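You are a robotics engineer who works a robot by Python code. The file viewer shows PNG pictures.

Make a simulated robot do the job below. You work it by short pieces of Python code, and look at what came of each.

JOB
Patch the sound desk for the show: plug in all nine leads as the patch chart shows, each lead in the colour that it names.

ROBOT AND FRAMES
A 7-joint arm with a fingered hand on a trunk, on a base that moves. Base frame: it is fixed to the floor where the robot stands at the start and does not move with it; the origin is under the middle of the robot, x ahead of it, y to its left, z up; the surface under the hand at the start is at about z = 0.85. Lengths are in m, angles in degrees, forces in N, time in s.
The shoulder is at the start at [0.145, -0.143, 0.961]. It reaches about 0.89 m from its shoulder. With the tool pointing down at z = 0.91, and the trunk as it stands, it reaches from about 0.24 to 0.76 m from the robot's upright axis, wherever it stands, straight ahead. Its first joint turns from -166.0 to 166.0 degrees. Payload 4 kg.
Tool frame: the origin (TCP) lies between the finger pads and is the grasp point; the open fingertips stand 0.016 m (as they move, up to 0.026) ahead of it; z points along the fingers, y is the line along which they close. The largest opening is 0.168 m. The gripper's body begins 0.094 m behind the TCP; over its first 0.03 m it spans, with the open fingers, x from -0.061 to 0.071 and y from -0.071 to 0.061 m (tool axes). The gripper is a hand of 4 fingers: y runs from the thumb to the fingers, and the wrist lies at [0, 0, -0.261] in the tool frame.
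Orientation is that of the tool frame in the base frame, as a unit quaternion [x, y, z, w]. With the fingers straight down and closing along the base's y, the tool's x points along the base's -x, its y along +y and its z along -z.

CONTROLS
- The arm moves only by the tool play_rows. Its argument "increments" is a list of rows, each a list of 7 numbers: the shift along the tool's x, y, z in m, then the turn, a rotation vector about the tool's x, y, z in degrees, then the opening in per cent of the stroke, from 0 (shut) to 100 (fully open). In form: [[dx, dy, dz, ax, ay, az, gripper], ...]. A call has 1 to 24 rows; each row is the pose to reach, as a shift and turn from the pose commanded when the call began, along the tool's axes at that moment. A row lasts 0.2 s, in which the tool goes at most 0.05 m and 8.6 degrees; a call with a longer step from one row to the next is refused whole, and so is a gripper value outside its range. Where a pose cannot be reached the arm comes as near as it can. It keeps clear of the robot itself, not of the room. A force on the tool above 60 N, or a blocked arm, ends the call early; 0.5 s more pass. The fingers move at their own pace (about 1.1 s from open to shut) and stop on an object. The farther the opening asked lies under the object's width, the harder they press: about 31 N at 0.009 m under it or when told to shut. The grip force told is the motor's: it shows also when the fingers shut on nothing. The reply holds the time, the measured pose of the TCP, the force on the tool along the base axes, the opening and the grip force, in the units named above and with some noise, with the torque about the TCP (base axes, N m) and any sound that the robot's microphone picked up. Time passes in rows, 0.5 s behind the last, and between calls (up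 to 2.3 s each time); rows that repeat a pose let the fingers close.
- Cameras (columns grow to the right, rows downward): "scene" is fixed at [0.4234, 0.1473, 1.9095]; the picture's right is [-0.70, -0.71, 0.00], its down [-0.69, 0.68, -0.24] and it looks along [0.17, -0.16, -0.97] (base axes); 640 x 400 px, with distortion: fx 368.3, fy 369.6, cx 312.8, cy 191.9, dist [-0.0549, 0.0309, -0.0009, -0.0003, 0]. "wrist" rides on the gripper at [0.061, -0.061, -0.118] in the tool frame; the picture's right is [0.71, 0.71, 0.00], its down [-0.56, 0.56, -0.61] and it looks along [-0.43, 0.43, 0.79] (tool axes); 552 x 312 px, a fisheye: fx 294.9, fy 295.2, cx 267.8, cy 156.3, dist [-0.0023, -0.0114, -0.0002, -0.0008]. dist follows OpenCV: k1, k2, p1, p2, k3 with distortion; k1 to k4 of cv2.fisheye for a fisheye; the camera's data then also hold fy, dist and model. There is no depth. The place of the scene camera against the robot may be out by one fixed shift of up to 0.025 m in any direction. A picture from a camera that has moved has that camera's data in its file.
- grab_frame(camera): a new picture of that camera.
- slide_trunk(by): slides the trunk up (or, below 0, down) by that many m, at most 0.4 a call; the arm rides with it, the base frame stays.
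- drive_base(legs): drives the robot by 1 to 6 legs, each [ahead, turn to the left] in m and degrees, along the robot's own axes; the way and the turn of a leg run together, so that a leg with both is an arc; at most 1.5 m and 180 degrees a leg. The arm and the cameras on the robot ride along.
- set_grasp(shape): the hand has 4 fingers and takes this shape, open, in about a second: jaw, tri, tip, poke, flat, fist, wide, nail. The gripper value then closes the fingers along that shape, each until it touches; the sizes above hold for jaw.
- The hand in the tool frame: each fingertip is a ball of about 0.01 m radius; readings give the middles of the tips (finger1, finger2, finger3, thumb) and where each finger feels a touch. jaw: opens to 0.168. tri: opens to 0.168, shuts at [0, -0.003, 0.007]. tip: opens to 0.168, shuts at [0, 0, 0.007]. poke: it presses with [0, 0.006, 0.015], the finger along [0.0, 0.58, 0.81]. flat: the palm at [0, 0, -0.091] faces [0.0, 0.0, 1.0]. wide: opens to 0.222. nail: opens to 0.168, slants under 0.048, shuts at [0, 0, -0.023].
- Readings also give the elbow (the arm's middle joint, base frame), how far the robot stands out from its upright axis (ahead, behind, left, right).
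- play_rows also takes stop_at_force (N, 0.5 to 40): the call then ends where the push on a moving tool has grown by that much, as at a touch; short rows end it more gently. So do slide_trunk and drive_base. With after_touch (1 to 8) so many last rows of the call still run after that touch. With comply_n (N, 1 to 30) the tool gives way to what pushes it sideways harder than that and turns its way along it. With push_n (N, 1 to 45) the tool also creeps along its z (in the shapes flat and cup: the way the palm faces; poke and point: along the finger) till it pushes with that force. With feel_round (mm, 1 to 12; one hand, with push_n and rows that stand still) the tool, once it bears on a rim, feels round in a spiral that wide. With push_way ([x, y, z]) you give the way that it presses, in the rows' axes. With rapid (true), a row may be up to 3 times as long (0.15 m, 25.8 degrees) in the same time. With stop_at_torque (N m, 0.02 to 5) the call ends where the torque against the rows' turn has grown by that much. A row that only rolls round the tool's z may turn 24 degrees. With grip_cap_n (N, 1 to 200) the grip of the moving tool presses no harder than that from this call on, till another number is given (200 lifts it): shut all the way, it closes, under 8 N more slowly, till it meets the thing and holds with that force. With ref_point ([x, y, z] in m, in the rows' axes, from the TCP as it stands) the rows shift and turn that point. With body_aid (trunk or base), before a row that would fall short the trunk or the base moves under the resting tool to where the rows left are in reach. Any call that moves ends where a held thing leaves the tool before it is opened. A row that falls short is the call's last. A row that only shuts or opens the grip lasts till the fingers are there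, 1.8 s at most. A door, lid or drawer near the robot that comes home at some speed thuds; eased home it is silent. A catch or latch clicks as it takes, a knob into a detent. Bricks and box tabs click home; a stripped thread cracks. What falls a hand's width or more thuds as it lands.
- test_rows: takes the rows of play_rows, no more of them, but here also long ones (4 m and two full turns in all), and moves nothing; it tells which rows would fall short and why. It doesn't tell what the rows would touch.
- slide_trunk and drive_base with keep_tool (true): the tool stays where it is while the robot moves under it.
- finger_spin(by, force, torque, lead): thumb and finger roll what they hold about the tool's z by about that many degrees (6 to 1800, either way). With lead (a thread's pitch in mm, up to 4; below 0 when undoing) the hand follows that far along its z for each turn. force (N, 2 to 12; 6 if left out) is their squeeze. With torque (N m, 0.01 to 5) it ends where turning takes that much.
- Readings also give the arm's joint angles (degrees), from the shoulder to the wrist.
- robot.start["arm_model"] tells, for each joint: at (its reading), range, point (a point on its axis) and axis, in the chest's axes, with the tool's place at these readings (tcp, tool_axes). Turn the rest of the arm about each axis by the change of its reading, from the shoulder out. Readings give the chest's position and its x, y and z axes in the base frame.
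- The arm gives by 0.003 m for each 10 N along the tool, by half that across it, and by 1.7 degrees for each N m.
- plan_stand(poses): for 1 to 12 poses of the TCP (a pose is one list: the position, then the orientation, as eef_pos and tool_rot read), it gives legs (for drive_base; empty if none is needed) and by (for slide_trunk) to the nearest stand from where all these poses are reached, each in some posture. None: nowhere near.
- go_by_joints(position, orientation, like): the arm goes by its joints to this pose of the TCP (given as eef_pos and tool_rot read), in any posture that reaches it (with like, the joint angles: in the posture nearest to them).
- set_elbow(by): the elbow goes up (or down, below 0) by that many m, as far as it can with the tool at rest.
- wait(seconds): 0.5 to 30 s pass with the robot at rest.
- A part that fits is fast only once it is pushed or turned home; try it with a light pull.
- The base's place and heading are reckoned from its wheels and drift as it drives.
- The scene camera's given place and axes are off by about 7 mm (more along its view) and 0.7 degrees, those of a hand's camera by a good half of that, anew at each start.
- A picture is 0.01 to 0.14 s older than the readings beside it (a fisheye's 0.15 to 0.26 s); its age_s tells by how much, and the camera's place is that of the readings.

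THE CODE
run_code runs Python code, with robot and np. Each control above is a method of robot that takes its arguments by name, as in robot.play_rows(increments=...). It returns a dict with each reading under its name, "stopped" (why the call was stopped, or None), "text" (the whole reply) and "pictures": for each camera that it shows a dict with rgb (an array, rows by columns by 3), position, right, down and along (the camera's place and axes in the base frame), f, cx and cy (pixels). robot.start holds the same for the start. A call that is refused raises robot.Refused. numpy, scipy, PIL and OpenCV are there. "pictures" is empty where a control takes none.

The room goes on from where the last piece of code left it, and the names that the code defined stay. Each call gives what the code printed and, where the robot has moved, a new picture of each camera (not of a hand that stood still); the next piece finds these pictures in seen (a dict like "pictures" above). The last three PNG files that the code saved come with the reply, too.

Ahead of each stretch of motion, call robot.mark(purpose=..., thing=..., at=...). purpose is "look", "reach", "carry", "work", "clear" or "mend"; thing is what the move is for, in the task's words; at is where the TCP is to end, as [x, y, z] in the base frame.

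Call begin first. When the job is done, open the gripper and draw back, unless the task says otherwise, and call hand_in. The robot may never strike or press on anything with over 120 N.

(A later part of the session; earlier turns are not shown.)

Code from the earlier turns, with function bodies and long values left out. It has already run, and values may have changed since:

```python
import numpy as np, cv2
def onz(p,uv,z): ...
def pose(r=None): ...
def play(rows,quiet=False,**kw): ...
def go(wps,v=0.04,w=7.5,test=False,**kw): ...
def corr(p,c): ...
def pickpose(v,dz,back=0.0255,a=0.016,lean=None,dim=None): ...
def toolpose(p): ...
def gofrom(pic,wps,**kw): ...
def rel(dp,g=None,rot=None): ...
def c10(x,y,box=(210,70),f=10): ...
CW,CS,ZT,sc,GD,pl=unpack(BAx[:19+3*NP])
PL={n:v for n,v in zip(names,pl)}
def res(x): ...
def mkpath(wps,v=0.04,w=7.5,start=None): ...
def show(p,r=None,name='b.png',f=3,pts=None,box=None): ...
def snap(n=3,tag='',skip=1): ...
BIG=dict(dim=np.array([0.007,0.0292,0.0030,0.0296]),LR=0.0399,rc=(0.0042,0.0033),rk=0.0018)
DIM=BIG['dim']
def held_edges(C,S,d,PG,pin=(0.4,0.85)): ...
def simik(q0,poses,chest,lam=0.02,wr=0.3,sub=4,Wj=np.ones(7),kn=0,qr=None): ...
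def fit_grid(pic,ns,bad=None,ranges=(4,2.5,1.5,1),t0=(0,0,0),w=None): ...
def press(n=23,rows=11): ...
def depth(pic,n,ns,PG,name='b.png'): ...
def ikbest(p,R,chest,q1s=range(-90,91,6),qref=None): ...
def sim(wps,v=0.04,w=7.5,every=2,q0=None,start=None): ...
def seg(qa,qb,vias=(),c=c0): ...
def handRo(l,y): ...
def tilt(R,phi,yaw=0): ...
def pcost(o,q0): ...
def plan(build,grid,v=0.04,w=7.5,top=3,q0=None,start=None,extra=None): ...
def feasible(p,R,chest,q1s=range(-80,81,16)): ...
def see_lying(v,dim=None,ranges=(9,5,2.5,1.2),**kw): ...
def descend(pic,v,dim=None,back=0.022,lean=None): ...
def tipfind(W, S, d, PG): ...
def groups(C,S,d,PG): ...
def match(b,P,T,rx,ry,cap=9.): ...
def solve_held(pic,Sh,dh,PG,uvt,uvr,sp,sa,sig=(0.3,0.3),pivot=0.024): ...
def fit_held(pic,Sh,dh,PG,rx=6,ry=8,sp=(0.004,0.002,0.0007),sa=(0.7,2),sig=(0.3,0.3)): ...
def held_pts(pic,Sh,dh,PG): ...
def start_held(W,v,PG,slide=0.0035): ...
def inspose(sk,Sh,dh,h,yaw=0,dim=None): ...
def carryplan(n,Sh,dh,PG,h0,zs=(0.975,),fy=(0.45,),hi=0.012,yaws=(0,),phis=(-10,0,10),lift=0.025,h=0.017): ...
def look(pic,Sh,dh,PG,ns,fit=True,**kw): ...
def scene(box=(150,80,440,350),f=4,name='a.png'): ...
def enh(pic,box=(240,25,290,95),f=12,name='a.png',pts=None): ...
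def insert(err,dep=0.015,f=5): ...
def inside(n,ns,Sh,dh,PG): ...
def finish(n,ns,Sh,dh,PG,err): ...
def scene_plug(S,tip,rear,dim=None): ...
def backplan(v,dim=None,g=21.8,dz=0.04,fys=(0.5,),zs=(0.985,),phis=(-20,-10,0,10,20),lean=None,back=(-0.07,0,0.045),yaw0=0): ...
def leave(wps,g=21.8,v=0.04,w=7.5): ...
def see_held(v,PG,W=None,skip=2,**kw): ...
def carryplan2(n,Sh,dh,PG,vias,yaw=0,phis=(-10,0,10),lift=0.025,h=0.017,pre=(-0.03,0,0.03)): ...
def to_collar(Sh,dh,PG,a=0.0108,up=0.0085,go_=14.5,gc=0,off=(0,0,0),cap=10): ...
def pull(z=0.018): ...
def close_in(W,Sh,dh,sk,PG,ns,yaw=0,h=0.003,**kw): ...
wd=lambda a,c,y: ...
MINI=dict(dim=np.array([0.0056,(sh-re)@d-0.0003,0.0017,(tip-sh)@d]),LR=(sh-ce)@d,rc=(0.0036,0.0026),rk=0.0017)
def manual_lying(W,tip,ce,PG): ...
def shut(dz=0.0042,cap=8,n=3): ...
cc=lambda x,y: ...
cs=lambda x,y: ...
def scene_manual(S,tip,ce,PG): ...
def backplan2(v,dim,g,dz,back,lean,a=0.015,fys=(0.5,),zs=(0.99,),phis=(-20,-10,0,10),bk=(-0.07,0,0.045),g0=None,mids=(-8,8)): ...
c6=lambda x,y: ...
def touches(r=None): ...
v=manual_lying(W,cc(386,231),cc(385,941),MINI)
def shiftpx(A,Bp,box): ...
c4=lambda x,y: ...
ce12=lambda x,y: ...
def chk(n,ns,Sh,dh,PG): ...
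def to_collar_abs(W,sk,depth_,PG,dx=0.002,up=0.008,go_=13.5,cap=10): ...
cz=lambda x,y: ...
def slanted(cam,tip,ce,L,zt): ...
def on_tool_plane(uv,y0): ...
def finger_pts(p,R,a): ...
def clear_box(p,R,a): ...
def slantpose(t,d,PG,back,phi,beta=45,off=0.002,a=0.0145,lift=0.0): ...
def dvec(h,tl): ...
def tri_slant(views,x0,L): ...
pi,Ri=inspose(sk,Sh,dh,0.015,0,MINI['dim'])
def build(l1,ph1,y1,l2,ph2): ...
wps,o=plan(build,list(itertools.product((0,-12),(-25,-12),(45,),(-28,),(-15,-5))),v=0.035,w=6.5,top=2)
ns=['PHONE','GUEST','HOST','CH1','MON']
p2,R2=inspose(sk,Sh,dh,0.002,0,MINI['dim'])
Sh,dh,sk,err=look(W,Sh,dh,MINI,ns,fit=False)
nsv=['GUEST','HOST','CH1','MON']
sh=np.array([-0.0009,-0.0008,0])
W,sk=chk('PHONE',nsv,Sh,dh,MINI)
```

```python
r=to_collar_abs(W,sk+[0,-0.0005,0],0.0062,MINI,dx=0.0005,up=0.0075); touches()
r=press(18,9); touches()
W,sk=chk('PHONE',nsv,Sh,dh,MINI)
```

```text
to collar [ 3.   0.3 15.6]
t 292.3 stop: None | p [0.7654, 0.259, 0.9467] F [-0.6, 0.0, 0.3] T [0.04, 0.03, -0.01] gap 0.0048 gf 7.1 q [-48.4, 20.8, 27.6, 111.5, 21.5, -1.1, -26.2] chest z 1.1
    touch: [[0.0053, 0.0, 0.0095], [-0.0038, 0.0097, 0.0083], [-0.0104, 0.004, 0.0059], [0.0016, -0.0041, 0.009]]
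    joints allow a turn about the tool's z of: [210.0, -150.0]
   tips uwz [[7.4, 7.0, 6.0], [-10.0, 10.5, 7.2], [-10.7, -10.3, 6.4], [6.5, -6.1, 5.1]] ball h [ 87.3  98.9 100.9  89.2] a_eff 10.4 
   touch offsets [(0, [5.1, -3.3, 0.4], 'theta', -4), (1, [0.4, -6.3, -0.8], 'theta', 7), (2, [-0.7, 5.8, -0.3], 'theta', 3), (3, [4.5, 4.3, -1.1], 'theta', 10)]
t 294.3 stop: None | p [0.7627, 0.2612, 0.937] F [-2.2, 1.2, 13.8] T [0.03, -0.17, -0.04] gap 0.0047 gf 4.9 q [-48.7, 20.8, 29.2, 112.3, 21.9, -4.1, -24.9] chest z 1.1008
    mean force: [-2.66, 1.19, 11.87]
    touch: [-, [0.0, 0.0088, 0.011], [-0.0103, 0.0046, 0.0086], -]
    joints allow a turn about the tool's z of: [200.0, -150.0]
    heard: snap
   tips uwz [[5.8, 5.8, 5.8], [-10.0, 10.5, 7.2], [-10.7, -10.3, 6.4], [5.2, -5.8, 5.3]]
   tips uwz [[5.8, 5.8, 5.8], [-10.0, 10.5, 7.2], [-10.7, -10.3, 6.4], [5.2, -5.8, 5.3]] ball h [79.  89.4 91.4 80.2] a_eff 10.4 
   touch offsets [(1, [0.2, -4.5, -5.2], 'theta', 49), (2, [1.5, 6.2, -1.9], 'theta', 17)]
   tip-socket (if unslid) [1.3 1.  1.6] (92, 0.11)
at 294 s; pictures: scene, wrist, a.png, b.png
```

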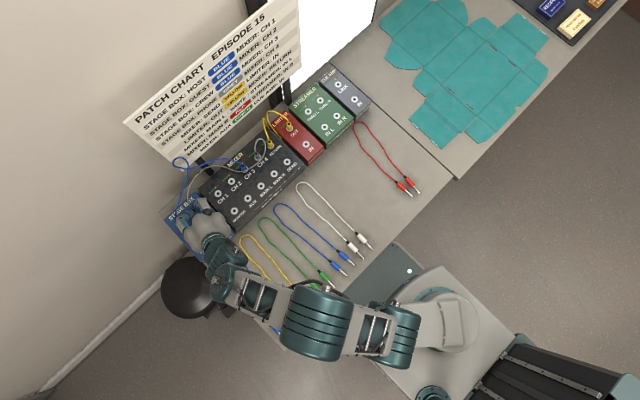

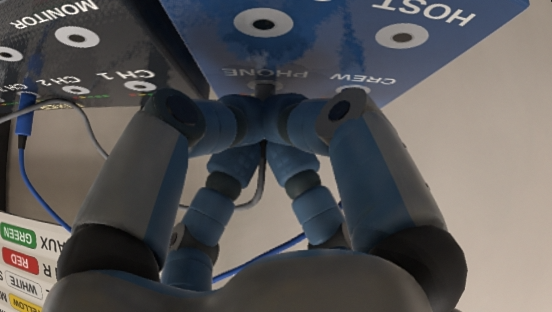

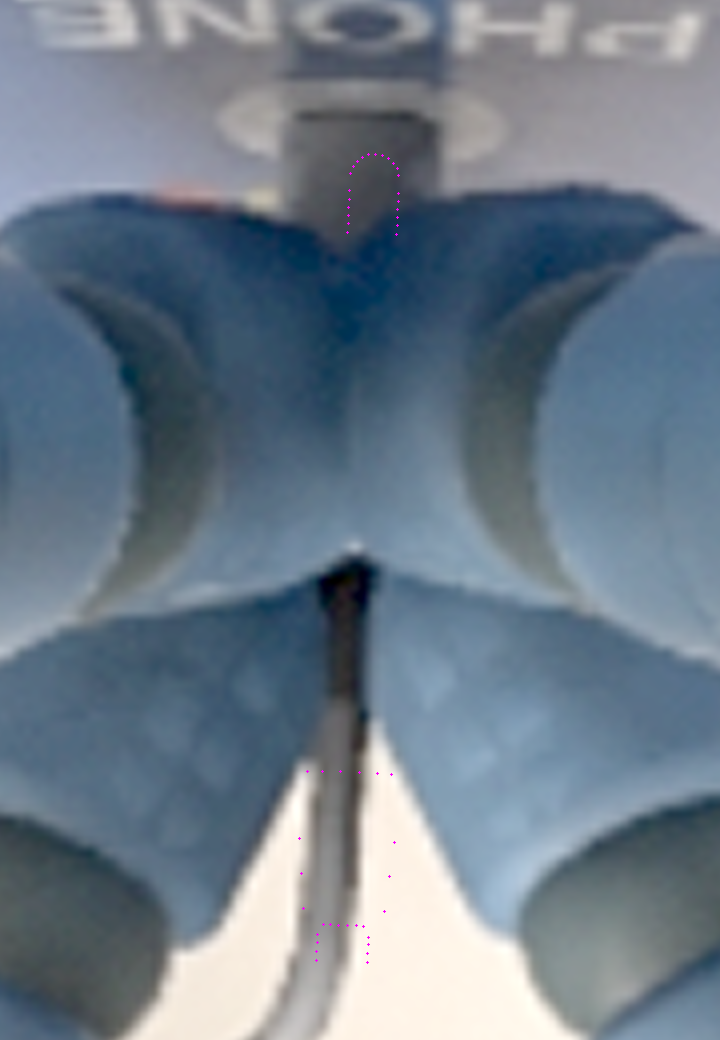

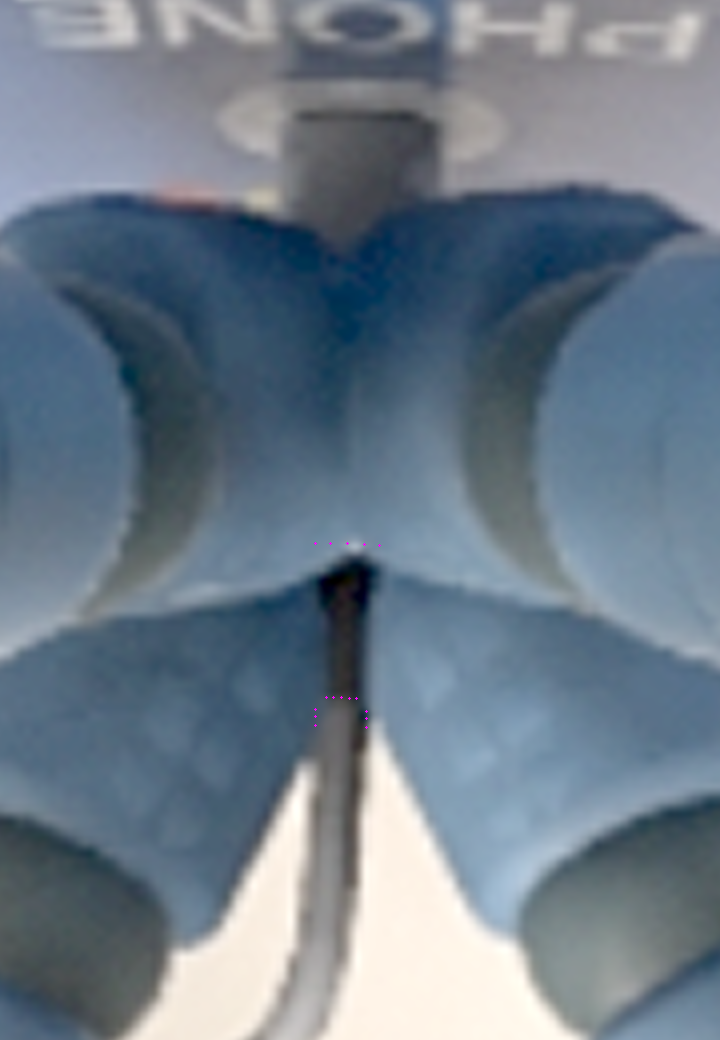

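```python
def tug(n=2.5,up=0.006):
    _,R=pose(); rows=[rel([0,0,up*0.5])]+[rel([0,0,up])]*4
    return play(rows,push_n=n,push_way=(R.T@[0,0,1.]).tolist())
r=play([rel([0,0,0.003]),rel([0,0,0.006])])
_,R=pose(); r=play([rel([0,0,0])]*4,push_n=2.5,push_way=(R.T@[0,0,1.]).tolist()); touches()
W,sk=chk('PHONE',nsv,Sh,dh,MINI)
S=scene(name='a.png')
```

```text
t 295.0 stop: None | p [0.7614, 0.2608, 0.9379] F [-1.9, 2.3, 5.8] T [0.07, -0.06, 0.0] gap 0.0046 gf 4.8 q [-48.6, 20.7, 28.7, 112.3, 21.6, -3.2, -25.3] chest z 1.098
    touch: [-, [-0.0018, 0.0084, 0.0102], [-0.0101, 0.005, 0.0078], -]
    joints allow a turn about the tool's z of: [200.0, -150.0]
t 296.3 stop: None | p [0.7648, 0.2599, 0.9399] F [-2.7, 1.9, -3.1] T [0.02, 0.15, 0.0] gap 0.0052 gf 9.6 q [-48.3, 20.5, 28.2, 111.7, 21.5, -1.4, -25.8] chest z 1.0989
    mean force: [-1.88, 0.8, -0.27]
    touch: [-, [-0.0027, 0.0092, 0.008], [-0.0091, 0.0055, 0.0078], -]
    joints allow a turn about the tool's z of: [200.0, -150.0]
   tips uwz [[5.7, 5.2, 5.7], [-10.5, 9.6, 7.0], [-9.6, -10.0, 5.9], [4.9, -4.5, 5.2]] ball h [82.  92.5 93.6 83.4] a_eff 9.9 
   touch offsets [(1, [-0.7, -5.1, -1.9], 'theta', 21), (2, [1.9, 7.4, -1.2], 'theta', 9)]
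   tip-socket (if unslid) [ 0.8 -0.   4. ] (85, 0.13)
at 296 s; pictures: scene, wrist, b.png, a.png
```

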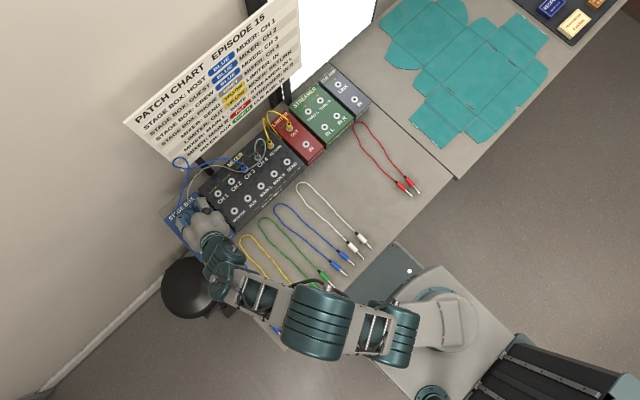

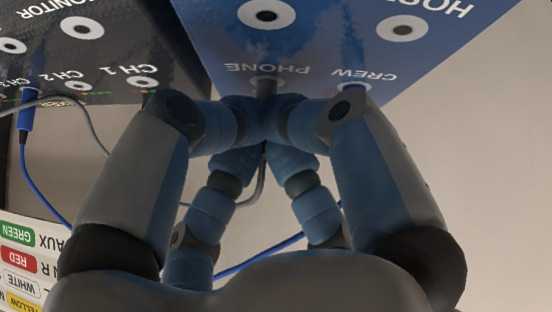

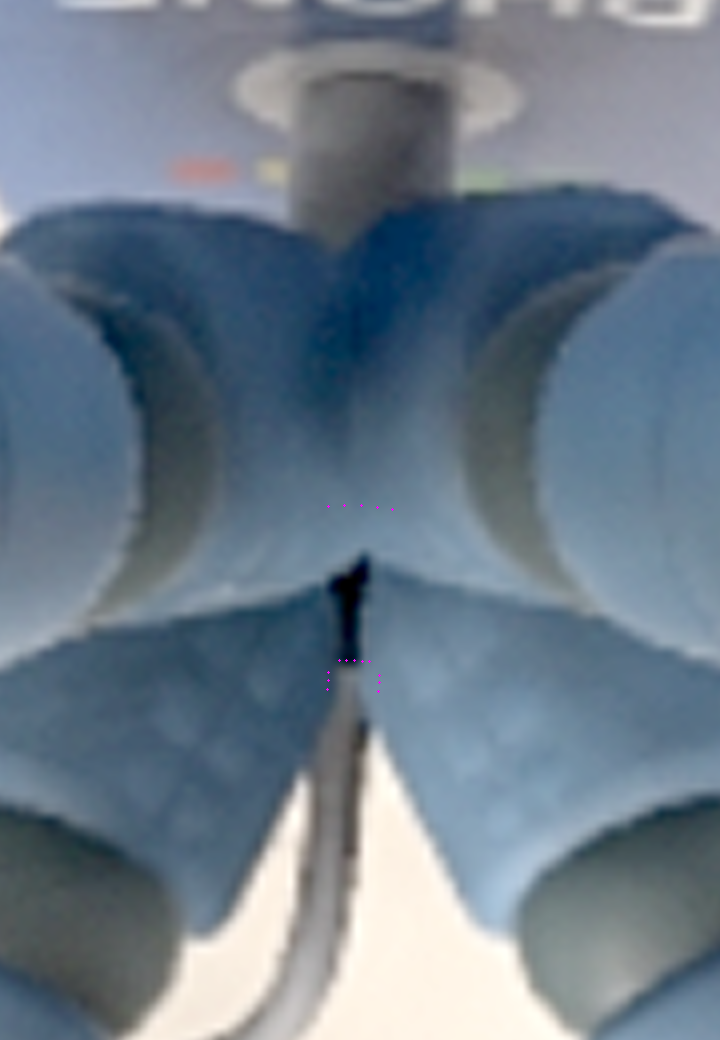

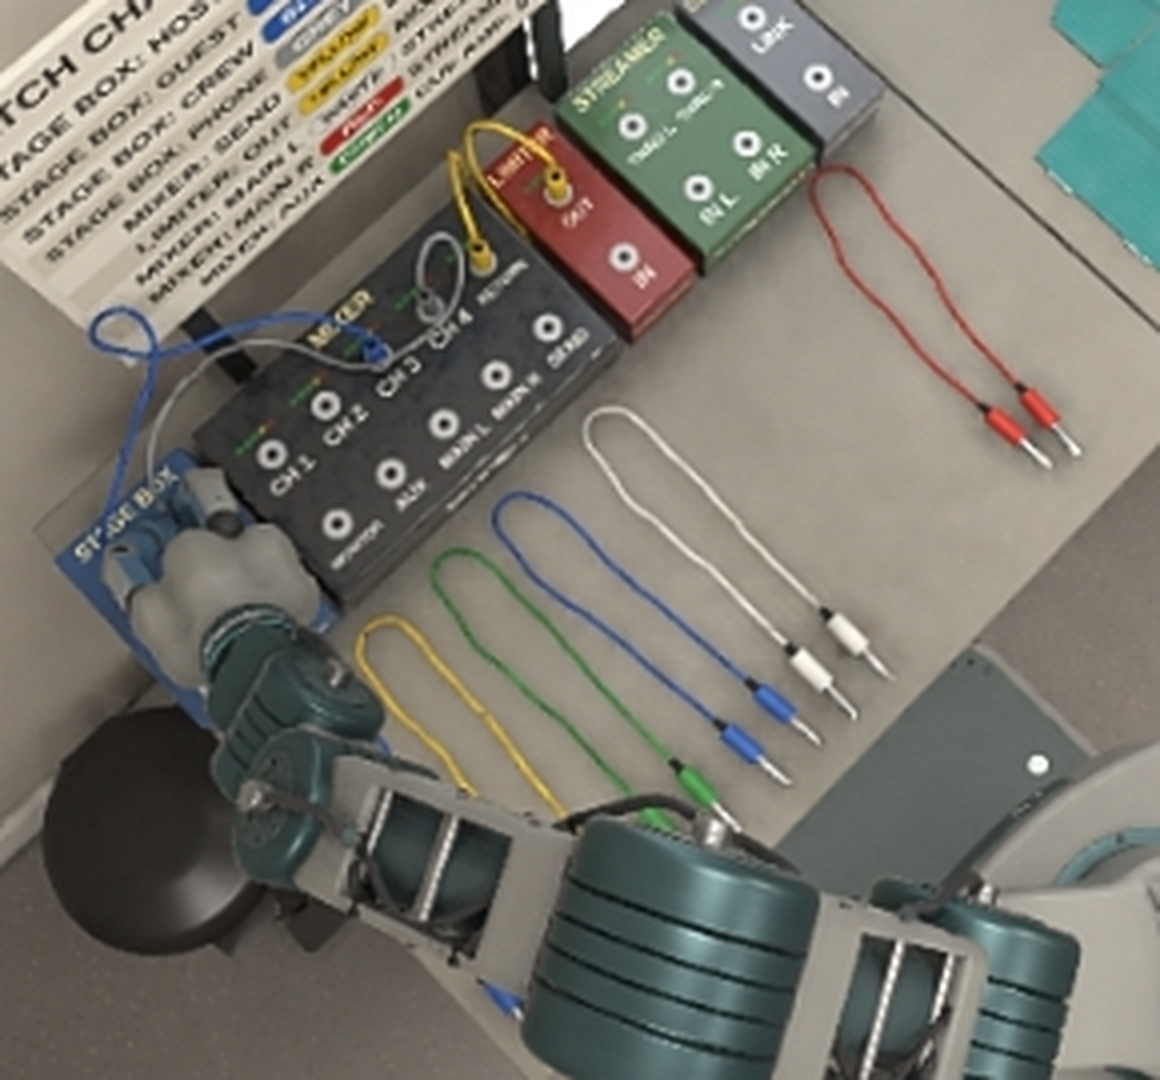

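```python
PL['B1']=scene_manual(S,c4(538,1042),c4(479,959),BIG); PL['B2']=scene_manual(S,c4(583,1007),c4(519,927),BIG)
PL['Y3']=scene_manual(S,c4(616,962),c4(550,883),BIG); PL['Y4']=scene_manual(S,c4(655,924),c4(591,845),BIG)
v=PL['B1']; wps,o=backplan(v); print(o.round(0)[::2])
```

```text
scene manual [ 0.3912  0.3231 -7.0651] len 0.067
   scene manual [ 0.3868  0.2875 -4.1342] len 0.0679
   scene manual [ 0.3925  0.2518 -3.2085] len 0.0687
   scene manual [ 0.3913  0.2151 -4.3836] len 0.0682
   cost 302 (0.985, 0.5, 10) rows 16 end [-43.  24.  41. 101. -61.  69.  33.   0.] max|q5| 61.0 min q4 101.0 max q6 70.0 err 0.0
   cost 305 (0.985, 0.5, 20) rows 17 end [-41.  21.  41. 102. -61.  69.  34.   0.] max|q5| 61.0 min q4 102.0 max q6 69.0 err 0.0
Traceback (most recent call last):
  File "code132", line 3, in <module>
    v=PL['B1']; wps,o=backplan(v); print(o.round(0)[::2])
                ^^^^^
ValueError: too many values to unpack (expected 2)
at 296 s; pictures: none, as the robot has not moved
```

```python
v=PL['B1'].copy(); v[2]=-5.5
wps,o=backplan2(v,DIM,21.8,0.04,0.022,45,g0=17,zs=(0.985,),phis=(0,10,20),mids=(0,8)); print(o.round(0)[::3])
robot.mark(purpose='reach',thing='blue lead, first plug',at=[float(x) for x in wps[-1][0]])
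r=leave(wps,g=17)
W,v2=see_lying(v)
```

```text
cost 305 (0.985, 0.5, 10, 8) rows 16 end [-43.  24.  42. 100. -62.  70.  34.   0.] max|q5| 62.0 min q4 100.0 max q6 70.0 err 0.0
   cost 306 (0.985, 0.5, 10, 0) rows 16 end [-44.  25.  42. 100. -62.  71.  33.   0.] max|q5| 62.0 min q4 100.0 max q6 71.0 err 0.0
   cost 308 (0.985, 0.5, 20, 8) rows 17 end [-41.  21.  41. 101. -62.  70.  34.   0.] max|q5| 62.0 min q4 101.0 max q6 70.0 err 0.0
[[-48.  21.  27. 112.  21.  -1. -26.   0.]
 [-50.  23.   9. 122.  16.  15. -26.   0.]
 [-46.  23.   5. 117.   1.  42. -22.   0.]
 [-42.  25.  10. 111. -24.  60.  -5.   0.]
 [-43.  26.  24. 104. -48.  70.  19.   0.]
 [-43.  24.  42. 100. -62.  70.  34.   0.]]
t 301.1 stop: None | p [0.4078, 0.322, 0.9137] F [-0.5, -0.3, -0.4] T [-0.01, -0.01, -0.01] gap 0.0295 gf 0.0 q [-42.5, 22.4, 40.8, 101.2, -59.9, 69.5, 32.4] chest z 1.099
    joints allow a turn about the tool's z of: [140.0, -240.0]
   plug [ 0.3865  0.3241 -3.7479] was [ 0.3912  0.3231 -5.5   ] (33, 0.27)
at 301 s; pictures: scene, wrist, b.png
```

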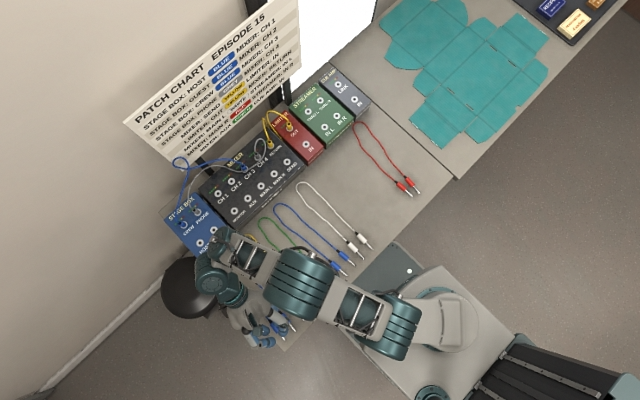

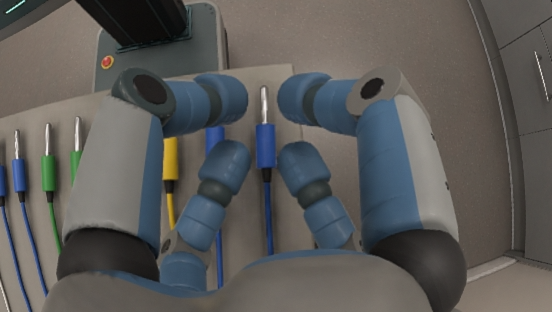

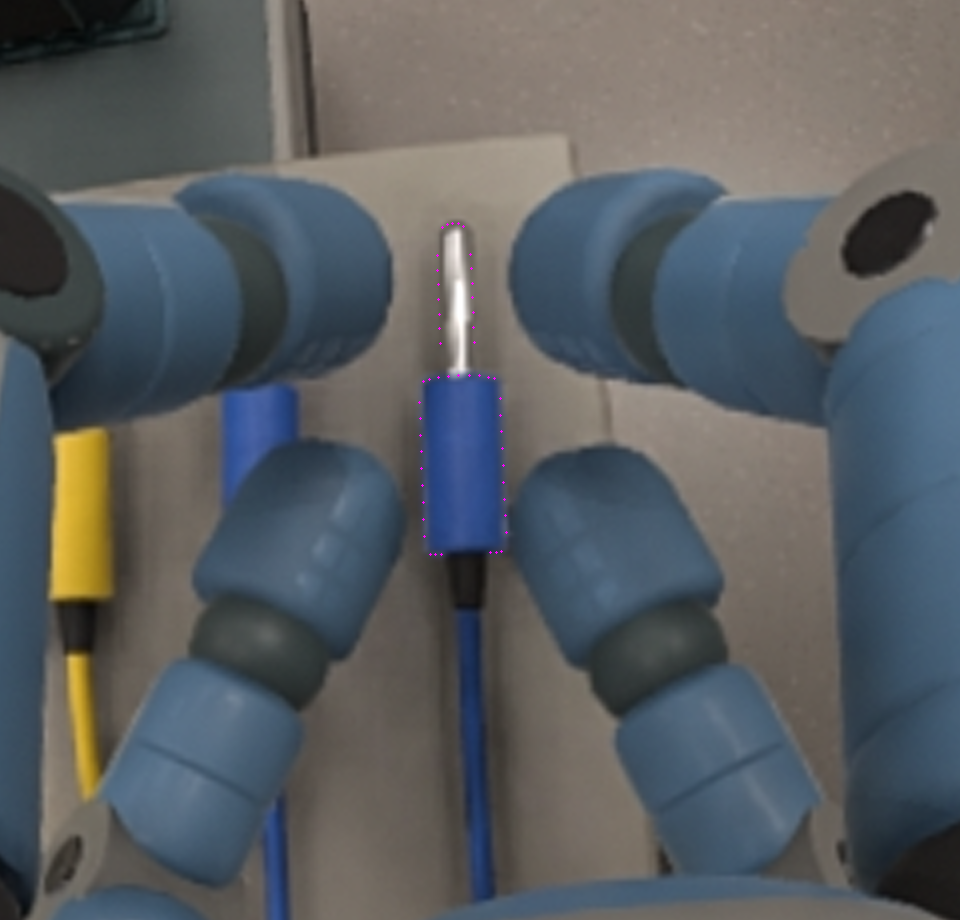

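```python
def descend(pic,v,dim=None,back=0.022,lean=None,g=21.8):
    p1,R=pickpose(v,0.011,back,0.015,lean,dim); p2,_=pickpose(v,0.0,back,0.015,lean,dim)
    return gofrom(pic,[(p1,R,g,0.005),(p2,R,g,0.003)],stop_at_force=2.5)
r=descend(W,v2); r=shut(); touches()
W,Sh,dh=see_held(v2,BIG,skip=1)
```

```text
t 303.9 stop: stopped in row 11: the force on the tool changed by as much as was asked; the commanded pose now lies on the row's line, as far along as the tool got | p [0.4047, 0.3222, 0.8787] F [0.6, -0.4, 1.6] T [-0.05, -0.04, 0.01] gap 0.0359 gf 0.1 q [-42.5, 20.6, 45.6, 100.9, -52.5, 67.3, 24.1] chest z 1.099
    touch: [-, [-0.0058, 0.0287, 0.0176], [-0.0278, 0.0045, 0.0167], -]
    joints allow a turn about the tool's z of: [150.0, -240.0]
    stopped in row 11: the force on the tool changed by as much as was asked; the commanded pose now lies on the row's line, as far along as the tool got
t 305.1 stop: None | p [0.4041, 0.3234, 0.8764] F [0.1, -0.1, 3.4] T [-0.02, 0.02, -0.01] gap 0.0109 gf 0.1 q [-42.5, 20.4, 46.1, 100.8, -52.0, 67.0, 23.5] chest z 1.0996
    mean force: [-0.04, -0.29, 3.33]
    touch: [-, [-0.0057, 0.0186, 0.0144], [-0.0188, 0.0054, 0.0131], -]
    joints allow a turn about the tool's z of: [150.0, -240.0]
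t 306.3 stop: None | p [0.4031, 0.3224, 0.8753] F [0.3, 0.9, 0.4] T [-0.01, 0.02, -0.03] gap 0.0063 gf 8.1 q [-42.5, 20.4, 46.2, 100.8, -51.7, 66.9, 23.3] chest z 1.0996
    mean force: [0.03, 0.13, 0.57]
    touch: [-, [-0.0065, 0.0151, 0.007], [-0.0149, 0.0061, 0.0064], -]
   tips uwz [[7.8, 7.6, 7.0], [-13.1, 12.8, 6.6], [-13.0, -14.1, 5.3], [5.2, -5.2, 6.5]]
   tips uwz [[7.8, 7.6, 7.0], [-13.1, 12.8, 6.6], [-13.0, -14.1, 5.3], [5.2, -5.2, 6.5]] ball h [26.3 11.8 12.8 24.9] a_eff 13.5 
   touch offsets [(1, [0.8, -6.8, -1.8], 'theta', 15), (2, [1.0, 7.9, -2.1], 'theta', 15)]
   tip px [261.   72.2] [-1.6  8. ] 0.39 rear px [266.3 176.9] [ 3.2 -5.6] 0.39
   held: moved [2.2 1.1 5.4] pitch,yaw [-8.2 -2.5] res [-0.2 -6.   0.1  4.8] tip uwz [14.2 -1.9 58.3] beta 36.6
at 308 s; pictures: scene, wrist, a.png
```

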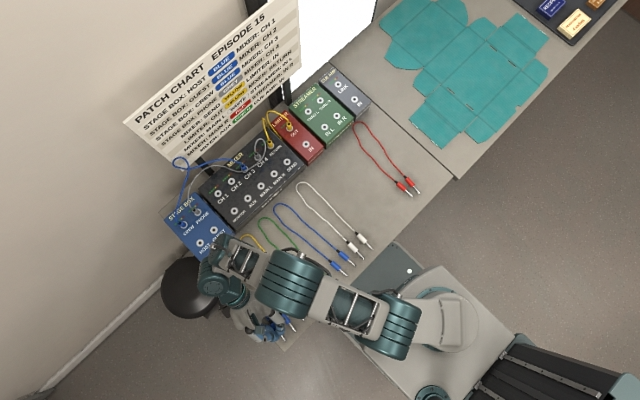

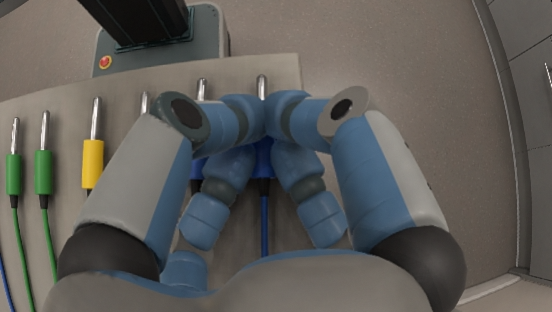

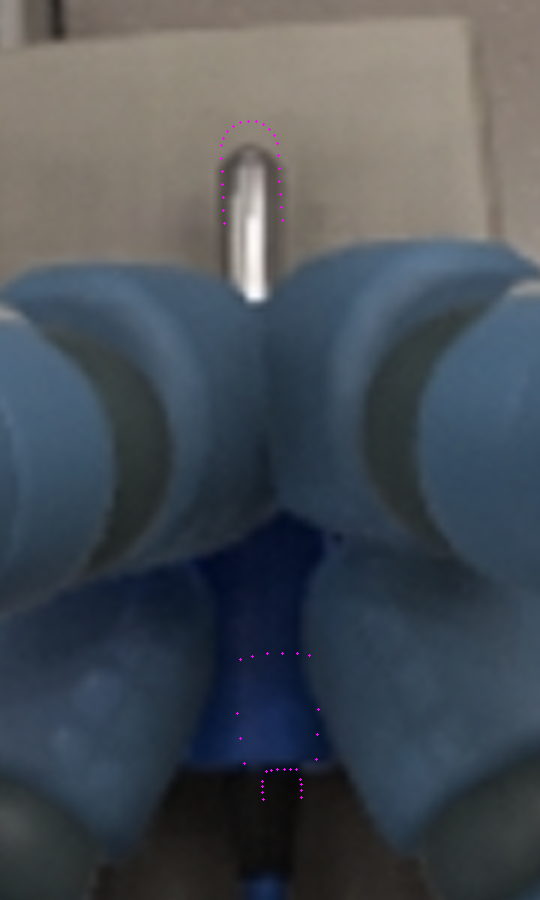

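```python
c6h=lambda x,y:c10(x,y,(220,50),6)
def held_auto(W,v,PG):
    best=None
    for sl in (0.0035,0.0,-0.0035,0.007):
        S0,d0=start_held(W,v,PG,sl); b=corr(W,CW); p,R=toolpose(W); G,kp=groups(b['position'],p+R@S0,R@d0,PG)
        (dt,st),(dr,sr)=[match(b,P,T,6,4) for P,T in G]; sc=st+sr-0.1*abs(dt[1]-dr[1])
        if best is None or sc>best[0]: best=(sc,sl,S0,d0)
    print('   slide',best[1]); return fit_held(W,best[2],best[3],PG,rx=6,ry=4)
def see_held(v,PG,W=None,skip=1):
    W=W or snap(1,'shut',skip=skip); Sh,dh=held_auto(W,v,PG)
    show(W,None,'a.png',f=6,box=(220,50,310,210),pts=held_pts(W,Sh,dh,PG)); return W,Sh,dh
W,Sh,dh=see_held(v2,BIG,W=W)
print(c6h(250,143),c6h(263,878))
wps=carryplan('HOST',Sh,dh,BIG,v2[2])
```

```text
slide -0.0035
   tip px [261.2  74.1] [-1.4 -0.8] 0.75 rear px [262.2 196.3] [-1.  1.] 0.54
   held: moved [-0.4 -0.6 -1. ] pitch,yaw [ 0.9 -0.2] res [ 0.   0.9  0.  -0.8] tip uwz [18.4 -1.4 41.4] beta 45.7
[261.25    73.4167] [263.4167 195.9167]
   cost 233 (0.975, 0.45, 10, 0) rows 19 end [-53.  14.  19. 122.  27.   1. -16.   0.] max|q5| 56.0 min q4 101.0 max q6 69.0 err 0.0
   cost 241 (0.975, 0.45, 0, 0) rows 18 end [-47.   5.  18. 123.  29.   1. -13.   0.] max|q5| 56.0 min q4 101.0 max q6 69.0 err 0.0
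at 308 s; pictures: a.png
```

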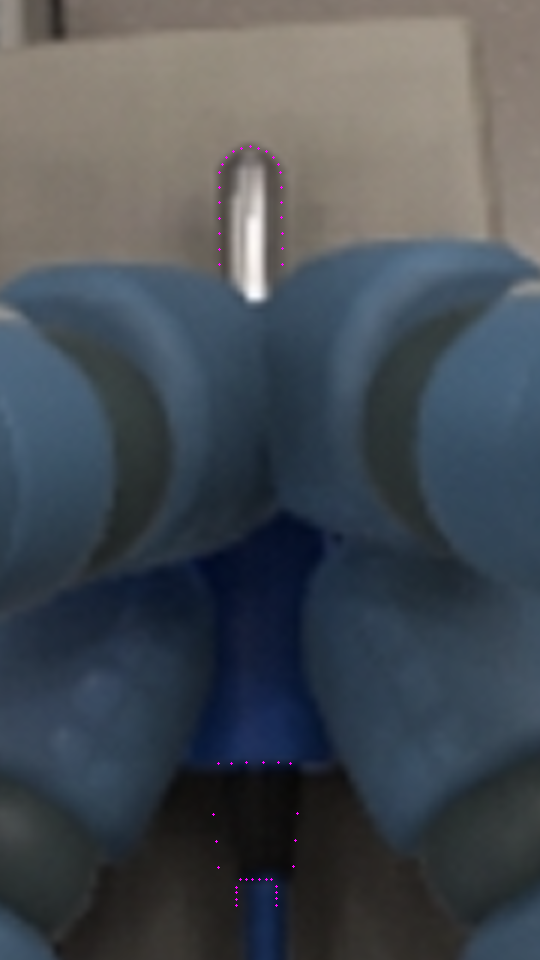

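```python
Sh,dh=solve_held(W,*start_held(W,v2,BIG,-0.0035),BIG,np.array([261.25,73.8]),np.array([263.5,196.0]),(0.004,0.002,0.0007),(0.7,2))
wps=carryplan('HOST',Sh,dh,BIG,v2[2],phis=(10,))
robot.mark(purpose='carry',thing='blue lead, first plug to stage box HOST',at=[float(x) for x in wps[-1][0]])
r=go(wps,v=0.035,w=6.5); W=snap(1,'over'); ns=['HOST','GUEST','MON','CH1']
Sh,dh,sk,err=look(W,Sh,dh,BIG,ns)
S=scene()
```

```text
held: moved [-0.3 -0.  -1.1] pitch,yaw [ 0.9 -0.7] res [ 0.   1.  -0.  -0.8] tip uwz [18.6 -1.3 41.4] beta 45.8
   cost 233 (0.975, 0.45, 10, 0) rows 19 end [-53.  14.  18. 122.  26.   0. -15.   0.] max|q5| 56.0 min q4 101.0 max q6 69.0 err 0.0
t 312.5 stop: None | p [0.6889, 0.3123, 0.9616] F [-0.3, -0.3, 0.8] T [0.02, 0.02, -0.03] gap 0.0058 gf 7.4 q [-50.5, 10.6, 18.2, 122.6, 26.6, 0.6, -14.8] chest z 1.0996
    touch: [-, [-0.0068, 0.0147, 0.0074], [-0.0155, 0.0059, 0.0073], -]
    joints allow a turn about the tool's z of: [200.0, -160.0]
   tip px [262.1  73.5] [ 0.8 -0.6] 0.7 rear px [263.5 194.6] [ 0.  -1.2] 0.64
   held: moved [0.6 0.1 0.1] pitch,yaw [-0.4  0.4] res [-0.  -0.2  0.   0.4] tip uwz [18.7 -0.9 42.1] beta 45.4
   grid [ 0.9 -2.2 -0.5] sd [0.24 0.05 0.13] [ 0.13 -0.01 -0.02] (92, 0.07) | tip-socket mm [-1.5  1.7 15.2] axis [ 0.005  0.009 -1.   ]
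at 312 s; pictures: scene, wrist, b.png, a.png
```

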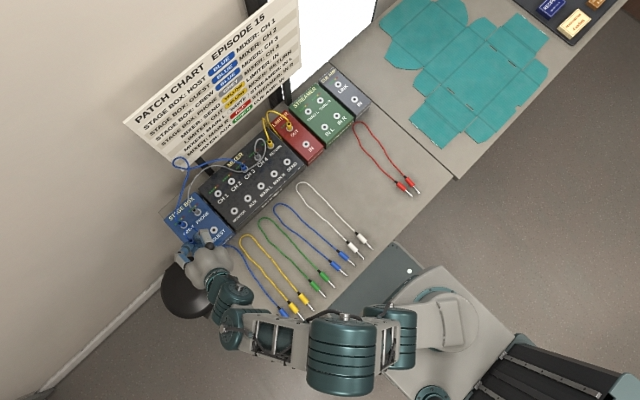

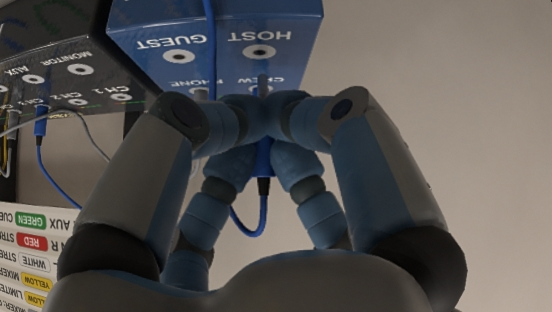

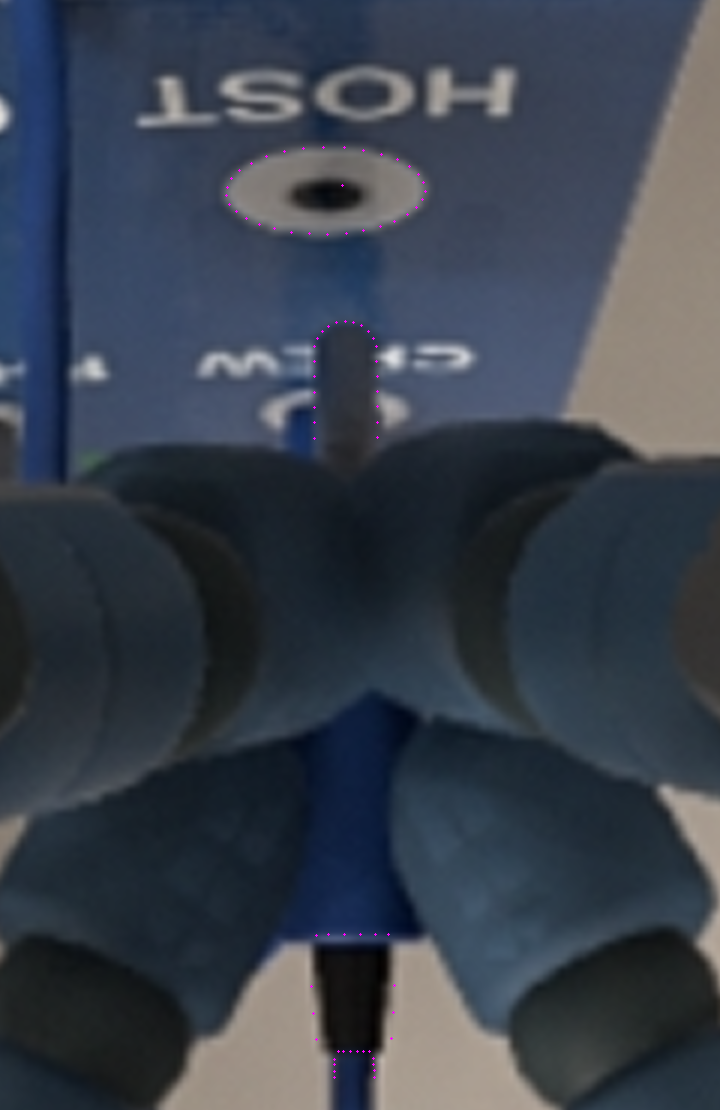

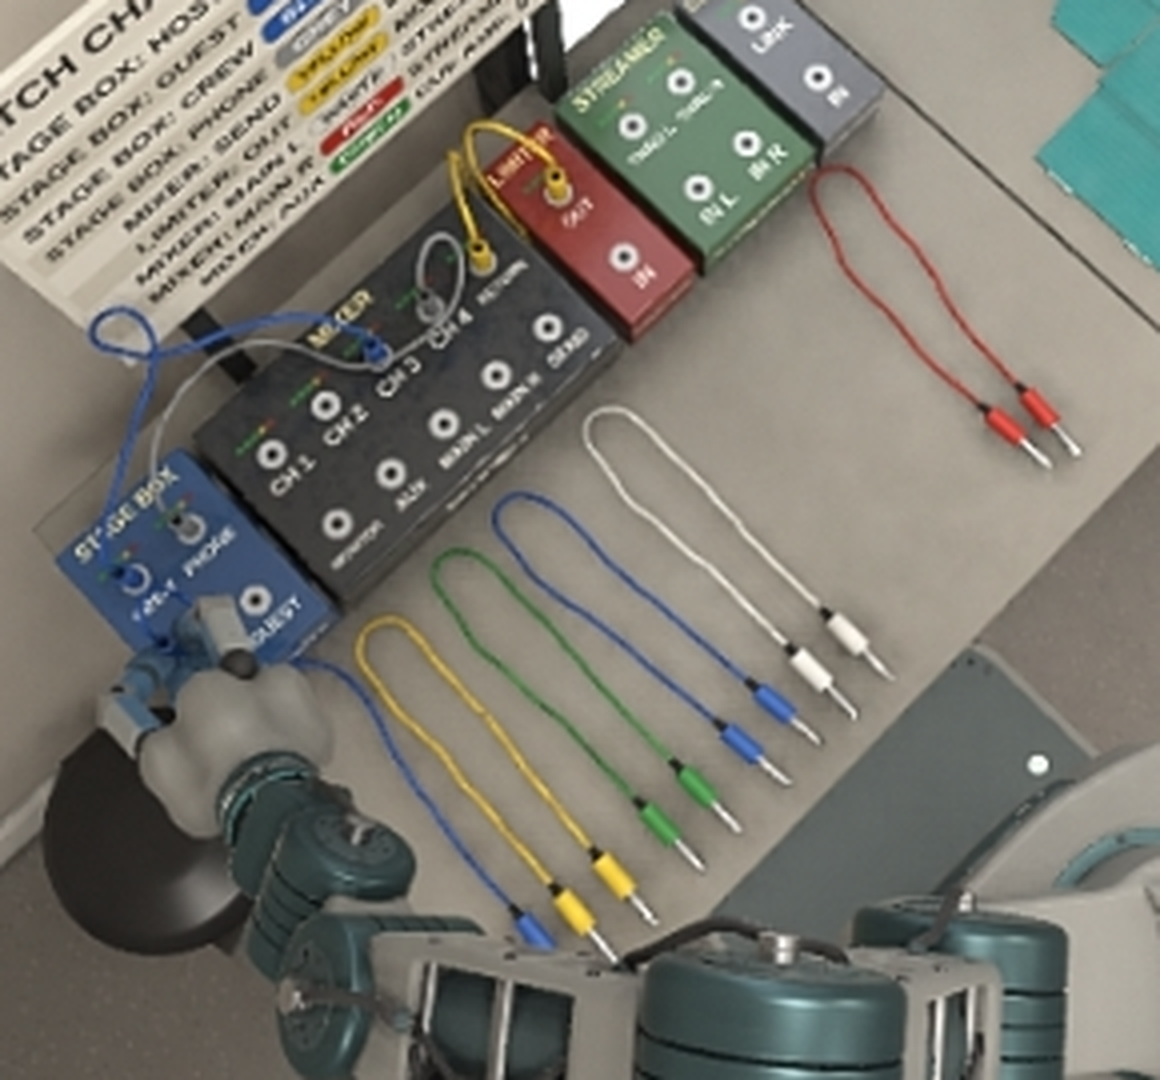

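```python
def pull(n=3.0,up=0.009):
    r=play([rel([0,0,up*0.5]),rel([0,0,up])],quiet=True)
    _,R=pose(); return play([rel([0,0,0])]*4,push_n=n,push_way=(R.T@[0,0,1.]).tolist())
robot.mark(purpose='work',thing='blue lead, first plug into stage box HOST',at=[float(x) for x in pose()[0]-[0,0,0.025]])
W,Sh,dh,sk,err=close_in(W,Sh,dh,sk,BIG,ns)
if np.hypot(*err[:2])<0.0016: print(finish('HOST',['GUEST','MON','CH1'],Sh,dh,BIG,err))
```

```text
t 313.6 stop: None | p [0.6912, 0.3122, 0.9498] F [-0.6, 0.0, -1.1] T [0.01, -0.02, -0.07] gap 0.0058 gf 8.0 q [-50.7, 10.5, 20.7, 122.2, 27.3, -0.9, -13.9] chest z 1.0996
    touch: [-, [-0.0051, 0.0149, 0.0069], [-0.0143, 0.0056, 0.0072], -]
    joints allow a turn about the tool's z of: [200.0, -170.0]
   tip px [261.9  73.8] [-0.2  0.4] 0.65 rear px [264.1 194.7] [0.6 0. ] 0.7
   held: moved [-0.   0.2  0.1] pitch,yaw [-0.4 -0.4] res [ 0.  -0.2 -0.   0.2] tip uwz [18.4 -1.  42.4] beta 45.0
   grid [ 0.6 -1.2  0.1] sd [0.26 0.05 0.12] [ 0.06  0.02 -0.14] (90, 0.1) | tip-socket mm [ 0.5 -0.1  2.8] axis [ 0.011 -0.008 -1.   ]
t 315.4 stop: stopped in row 5: the force on the tool changed by as much as was asked; the commanded pose now lies on the row's line, as far along as the tool got | p [0.6909, 0.313, 0.9348] F [-1.0, -0.4, 1.9] T [0.04, -0.02, 0.0] gap 0.0058 gf 7.9 q [-50.7, 10.4, 23.2, 122.6, 27.5, -3.4, -12.5] chest z 1.0995
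    touch: [-, [-0.0057, 0.0152, 0.007], [-0.015, 0.0055, 0.0071], -]
    joints allow a turn about the tool's z of: [200.0, -170.0]
    stopped in row 5: the force on the tool changed by as much as was asked; the commanded pose now lies on the row's line, as far along as the tool got
   tip-socket [ -0.4   0.8 -11.7] (40, 0.09) collar shift px [-0.2  0. ] 0.66
   to collar [ 4.1 -0.1 22.3]
t 318.3 stop: None | p [0.6962, 0.3101, 0.9577] F [-0.2, 0.4, 1.1] T [0.03, 0.04, 0.0] gap 0.0054 gf 7.4 q [-50.0, 10.1, 19.9, 121.3, 27.1, 0.6, -14.9] chest z 1.0996
    touch: [-, [-0.0046, 0.009, 0.0067], [-0.0097, 0.0049, 0.0083], -]
    joints allow a turn about the tool's z of: [200.0, -160.0]
   tips uwz [[7.1, 7.3, 6.9], [-10.7, 10.4, 5.3], [-10.7, -10.3, 5.8], [7.1, -7.2, 5.2]]
t 320.7 stop: None | p [0.6953, 0.3126, 0.9366] F [-3.4, -0.9, 20.0] T [-0.02, -0.25, 0.0] gap 0.0064 gf 4.7 q [-50.4, 10.0, 23.9, 122.3, 28.0, -4.8, -11.9] chest z 1.1001
    mean force: [-1.84, -0.17, 11.33]
    touch: [-, [-0.0017, 0.0086, 0.0091], [-0.011, 0.0016, 0.0106], -]
    joints allow a turn about the tool's z of: [190.0, -170.0]
    heard: snap
   tips uwz [[5.9, 6.2, 6.4], [-10.7, 10.4, 5.3], [-10.7, -10.3, 5.8], [6.6, -6.6, 5.2]]
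t 322.7 stop: None | p [0.6943, 0.3116, 0.9415] F [-2.8, -1.1, -1.0] T [0.01, 0.12, -0.02] gap 0.0045 gf 9.8 q [-50.0, 9.8, 22.3, 121.9, 27.3, -2.0, -13.1] chest z 1.0995
    mean force: [-1.29, -0.5, -0.07]
    touch: [-, [-0.0023, 0.0096, 0.008], [-0.0089, 0.0046, 0.0082], -]
    joints allow a turn about the tool's z of: [200.0, -170.0]
   balls rel socket mm [[-14.1, 7.2, 28.3], [-3.1, 9.9, 40.0], [-3.4, -8.8, 39.8], [-14.4, -4.7, 28.4]] (69, 0.12)
True
at 323 s; pictures: scene, wrist, c.png, a.png, b.png
```

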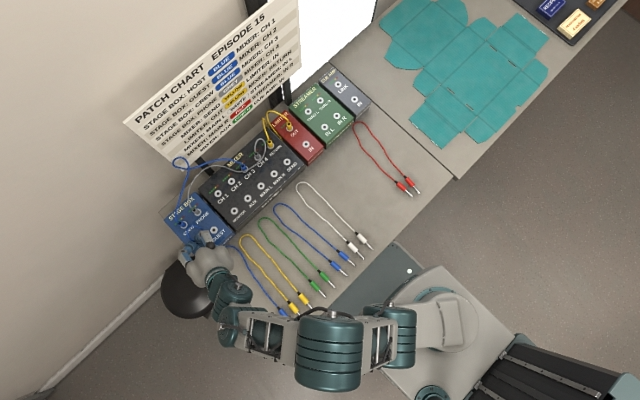

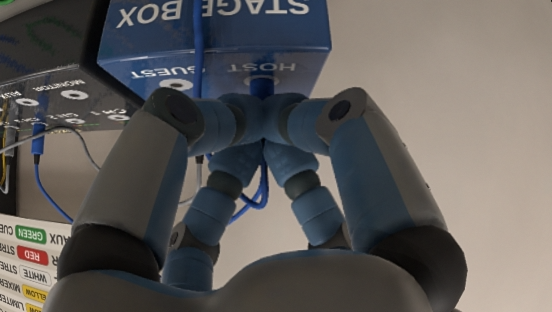

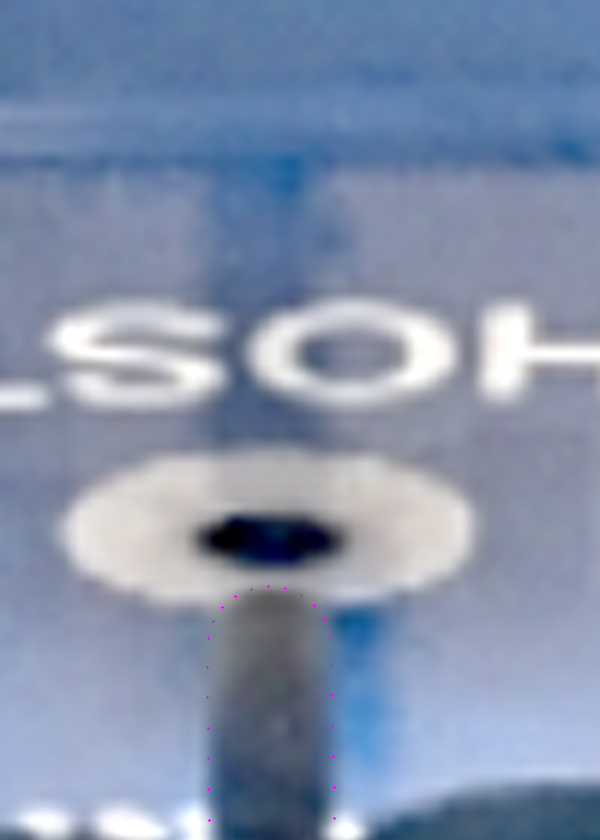

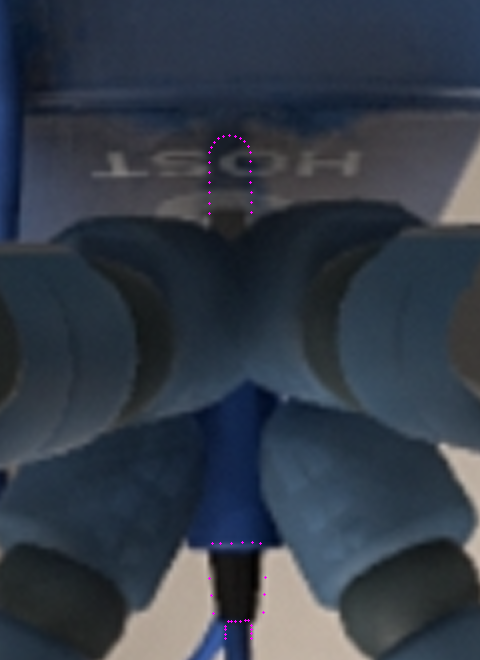

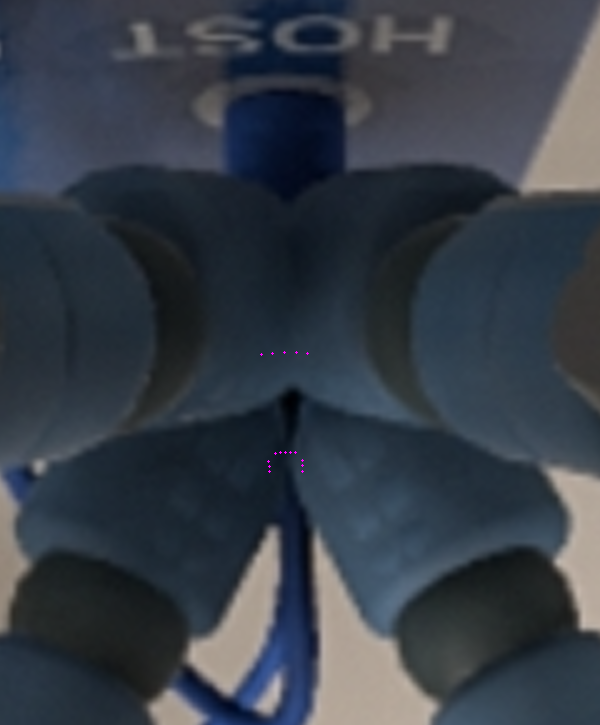

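```python
def pull(n=3.0,up=0.011):
    r=play([rel([0,0,up*0.5]),rel([0,0,up])],quiet=True)
    _,R=pose(); return play([rel([0,0,0])]*4,push_n=n,push_way=(R.T@[0,0,1.]).tolist())
S=scene(); s_=corr(S,CS); ce=onz(s_,c4(513,907),ZT+0.007); print(ce)
h=-5.0; v=np.r_[ce[:2]-0.0399*np.array([np.cos(np.radians(h)),np.sin(np.radians(h))]),h]; print(v)
wps,o=backplan2(v,DIM,20,0.04,0.022,45,g0=20,zs=(0.985,),phis=(0,10,20),mids=(8,))
robot.mark(purpose='reach',thing='blue lead, second plug',at=[float(x) for x in wps[-1][0]])
r=leave(wps,g=20)
W,v2=see_lying(v)
```

```text
[0.4381 0.2785 0.8566]
[ 0.3984  0.282  -5.    ]
   cost 282 (0.985, 0.5, 10, 8) rows 16 end [-37.  21.  38. 106. -55.  71.  24.   0.] max|q5| 55.0 min q4 106.0 max q6 71.0 err 0.0
   cost 287 (0.985, 0.5, 0, 8) rows 16 end [-41.  27.  38. 105. -54.  73.  22.   0.] max|q5| 54.0 min q4 105.0 max q6 73.0 err 0.0
   cost 290 (0.985, 0.5, 20, 8) rows 17 end [-34.  17.  38. 106. -55.  70.  25.   0.] max|q5| 55.0 min q4 106.0 max q6 70.0 err 0.0
t 327.4 stop: None | p [0.4127, 0.2803, 0.916] F [0.7, 0.2, 0.1] T [-0.02, 0.03, 0.01] gap 0.0321 gf 0.1 q [-36.4, 19.4, 37.4, 106.8, -54.2, 70.9, 23.9] chest z 1.0996
    joints allow a turn about the tool's z of: [150.0, -240.0]
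   plug [ 0.4006  0.2824 -3.8598] was [ 0.3984  0.282  -5.    ] (31, 0.26)
at 327 s; pictures: scene, wrist, a.png, b.png
```

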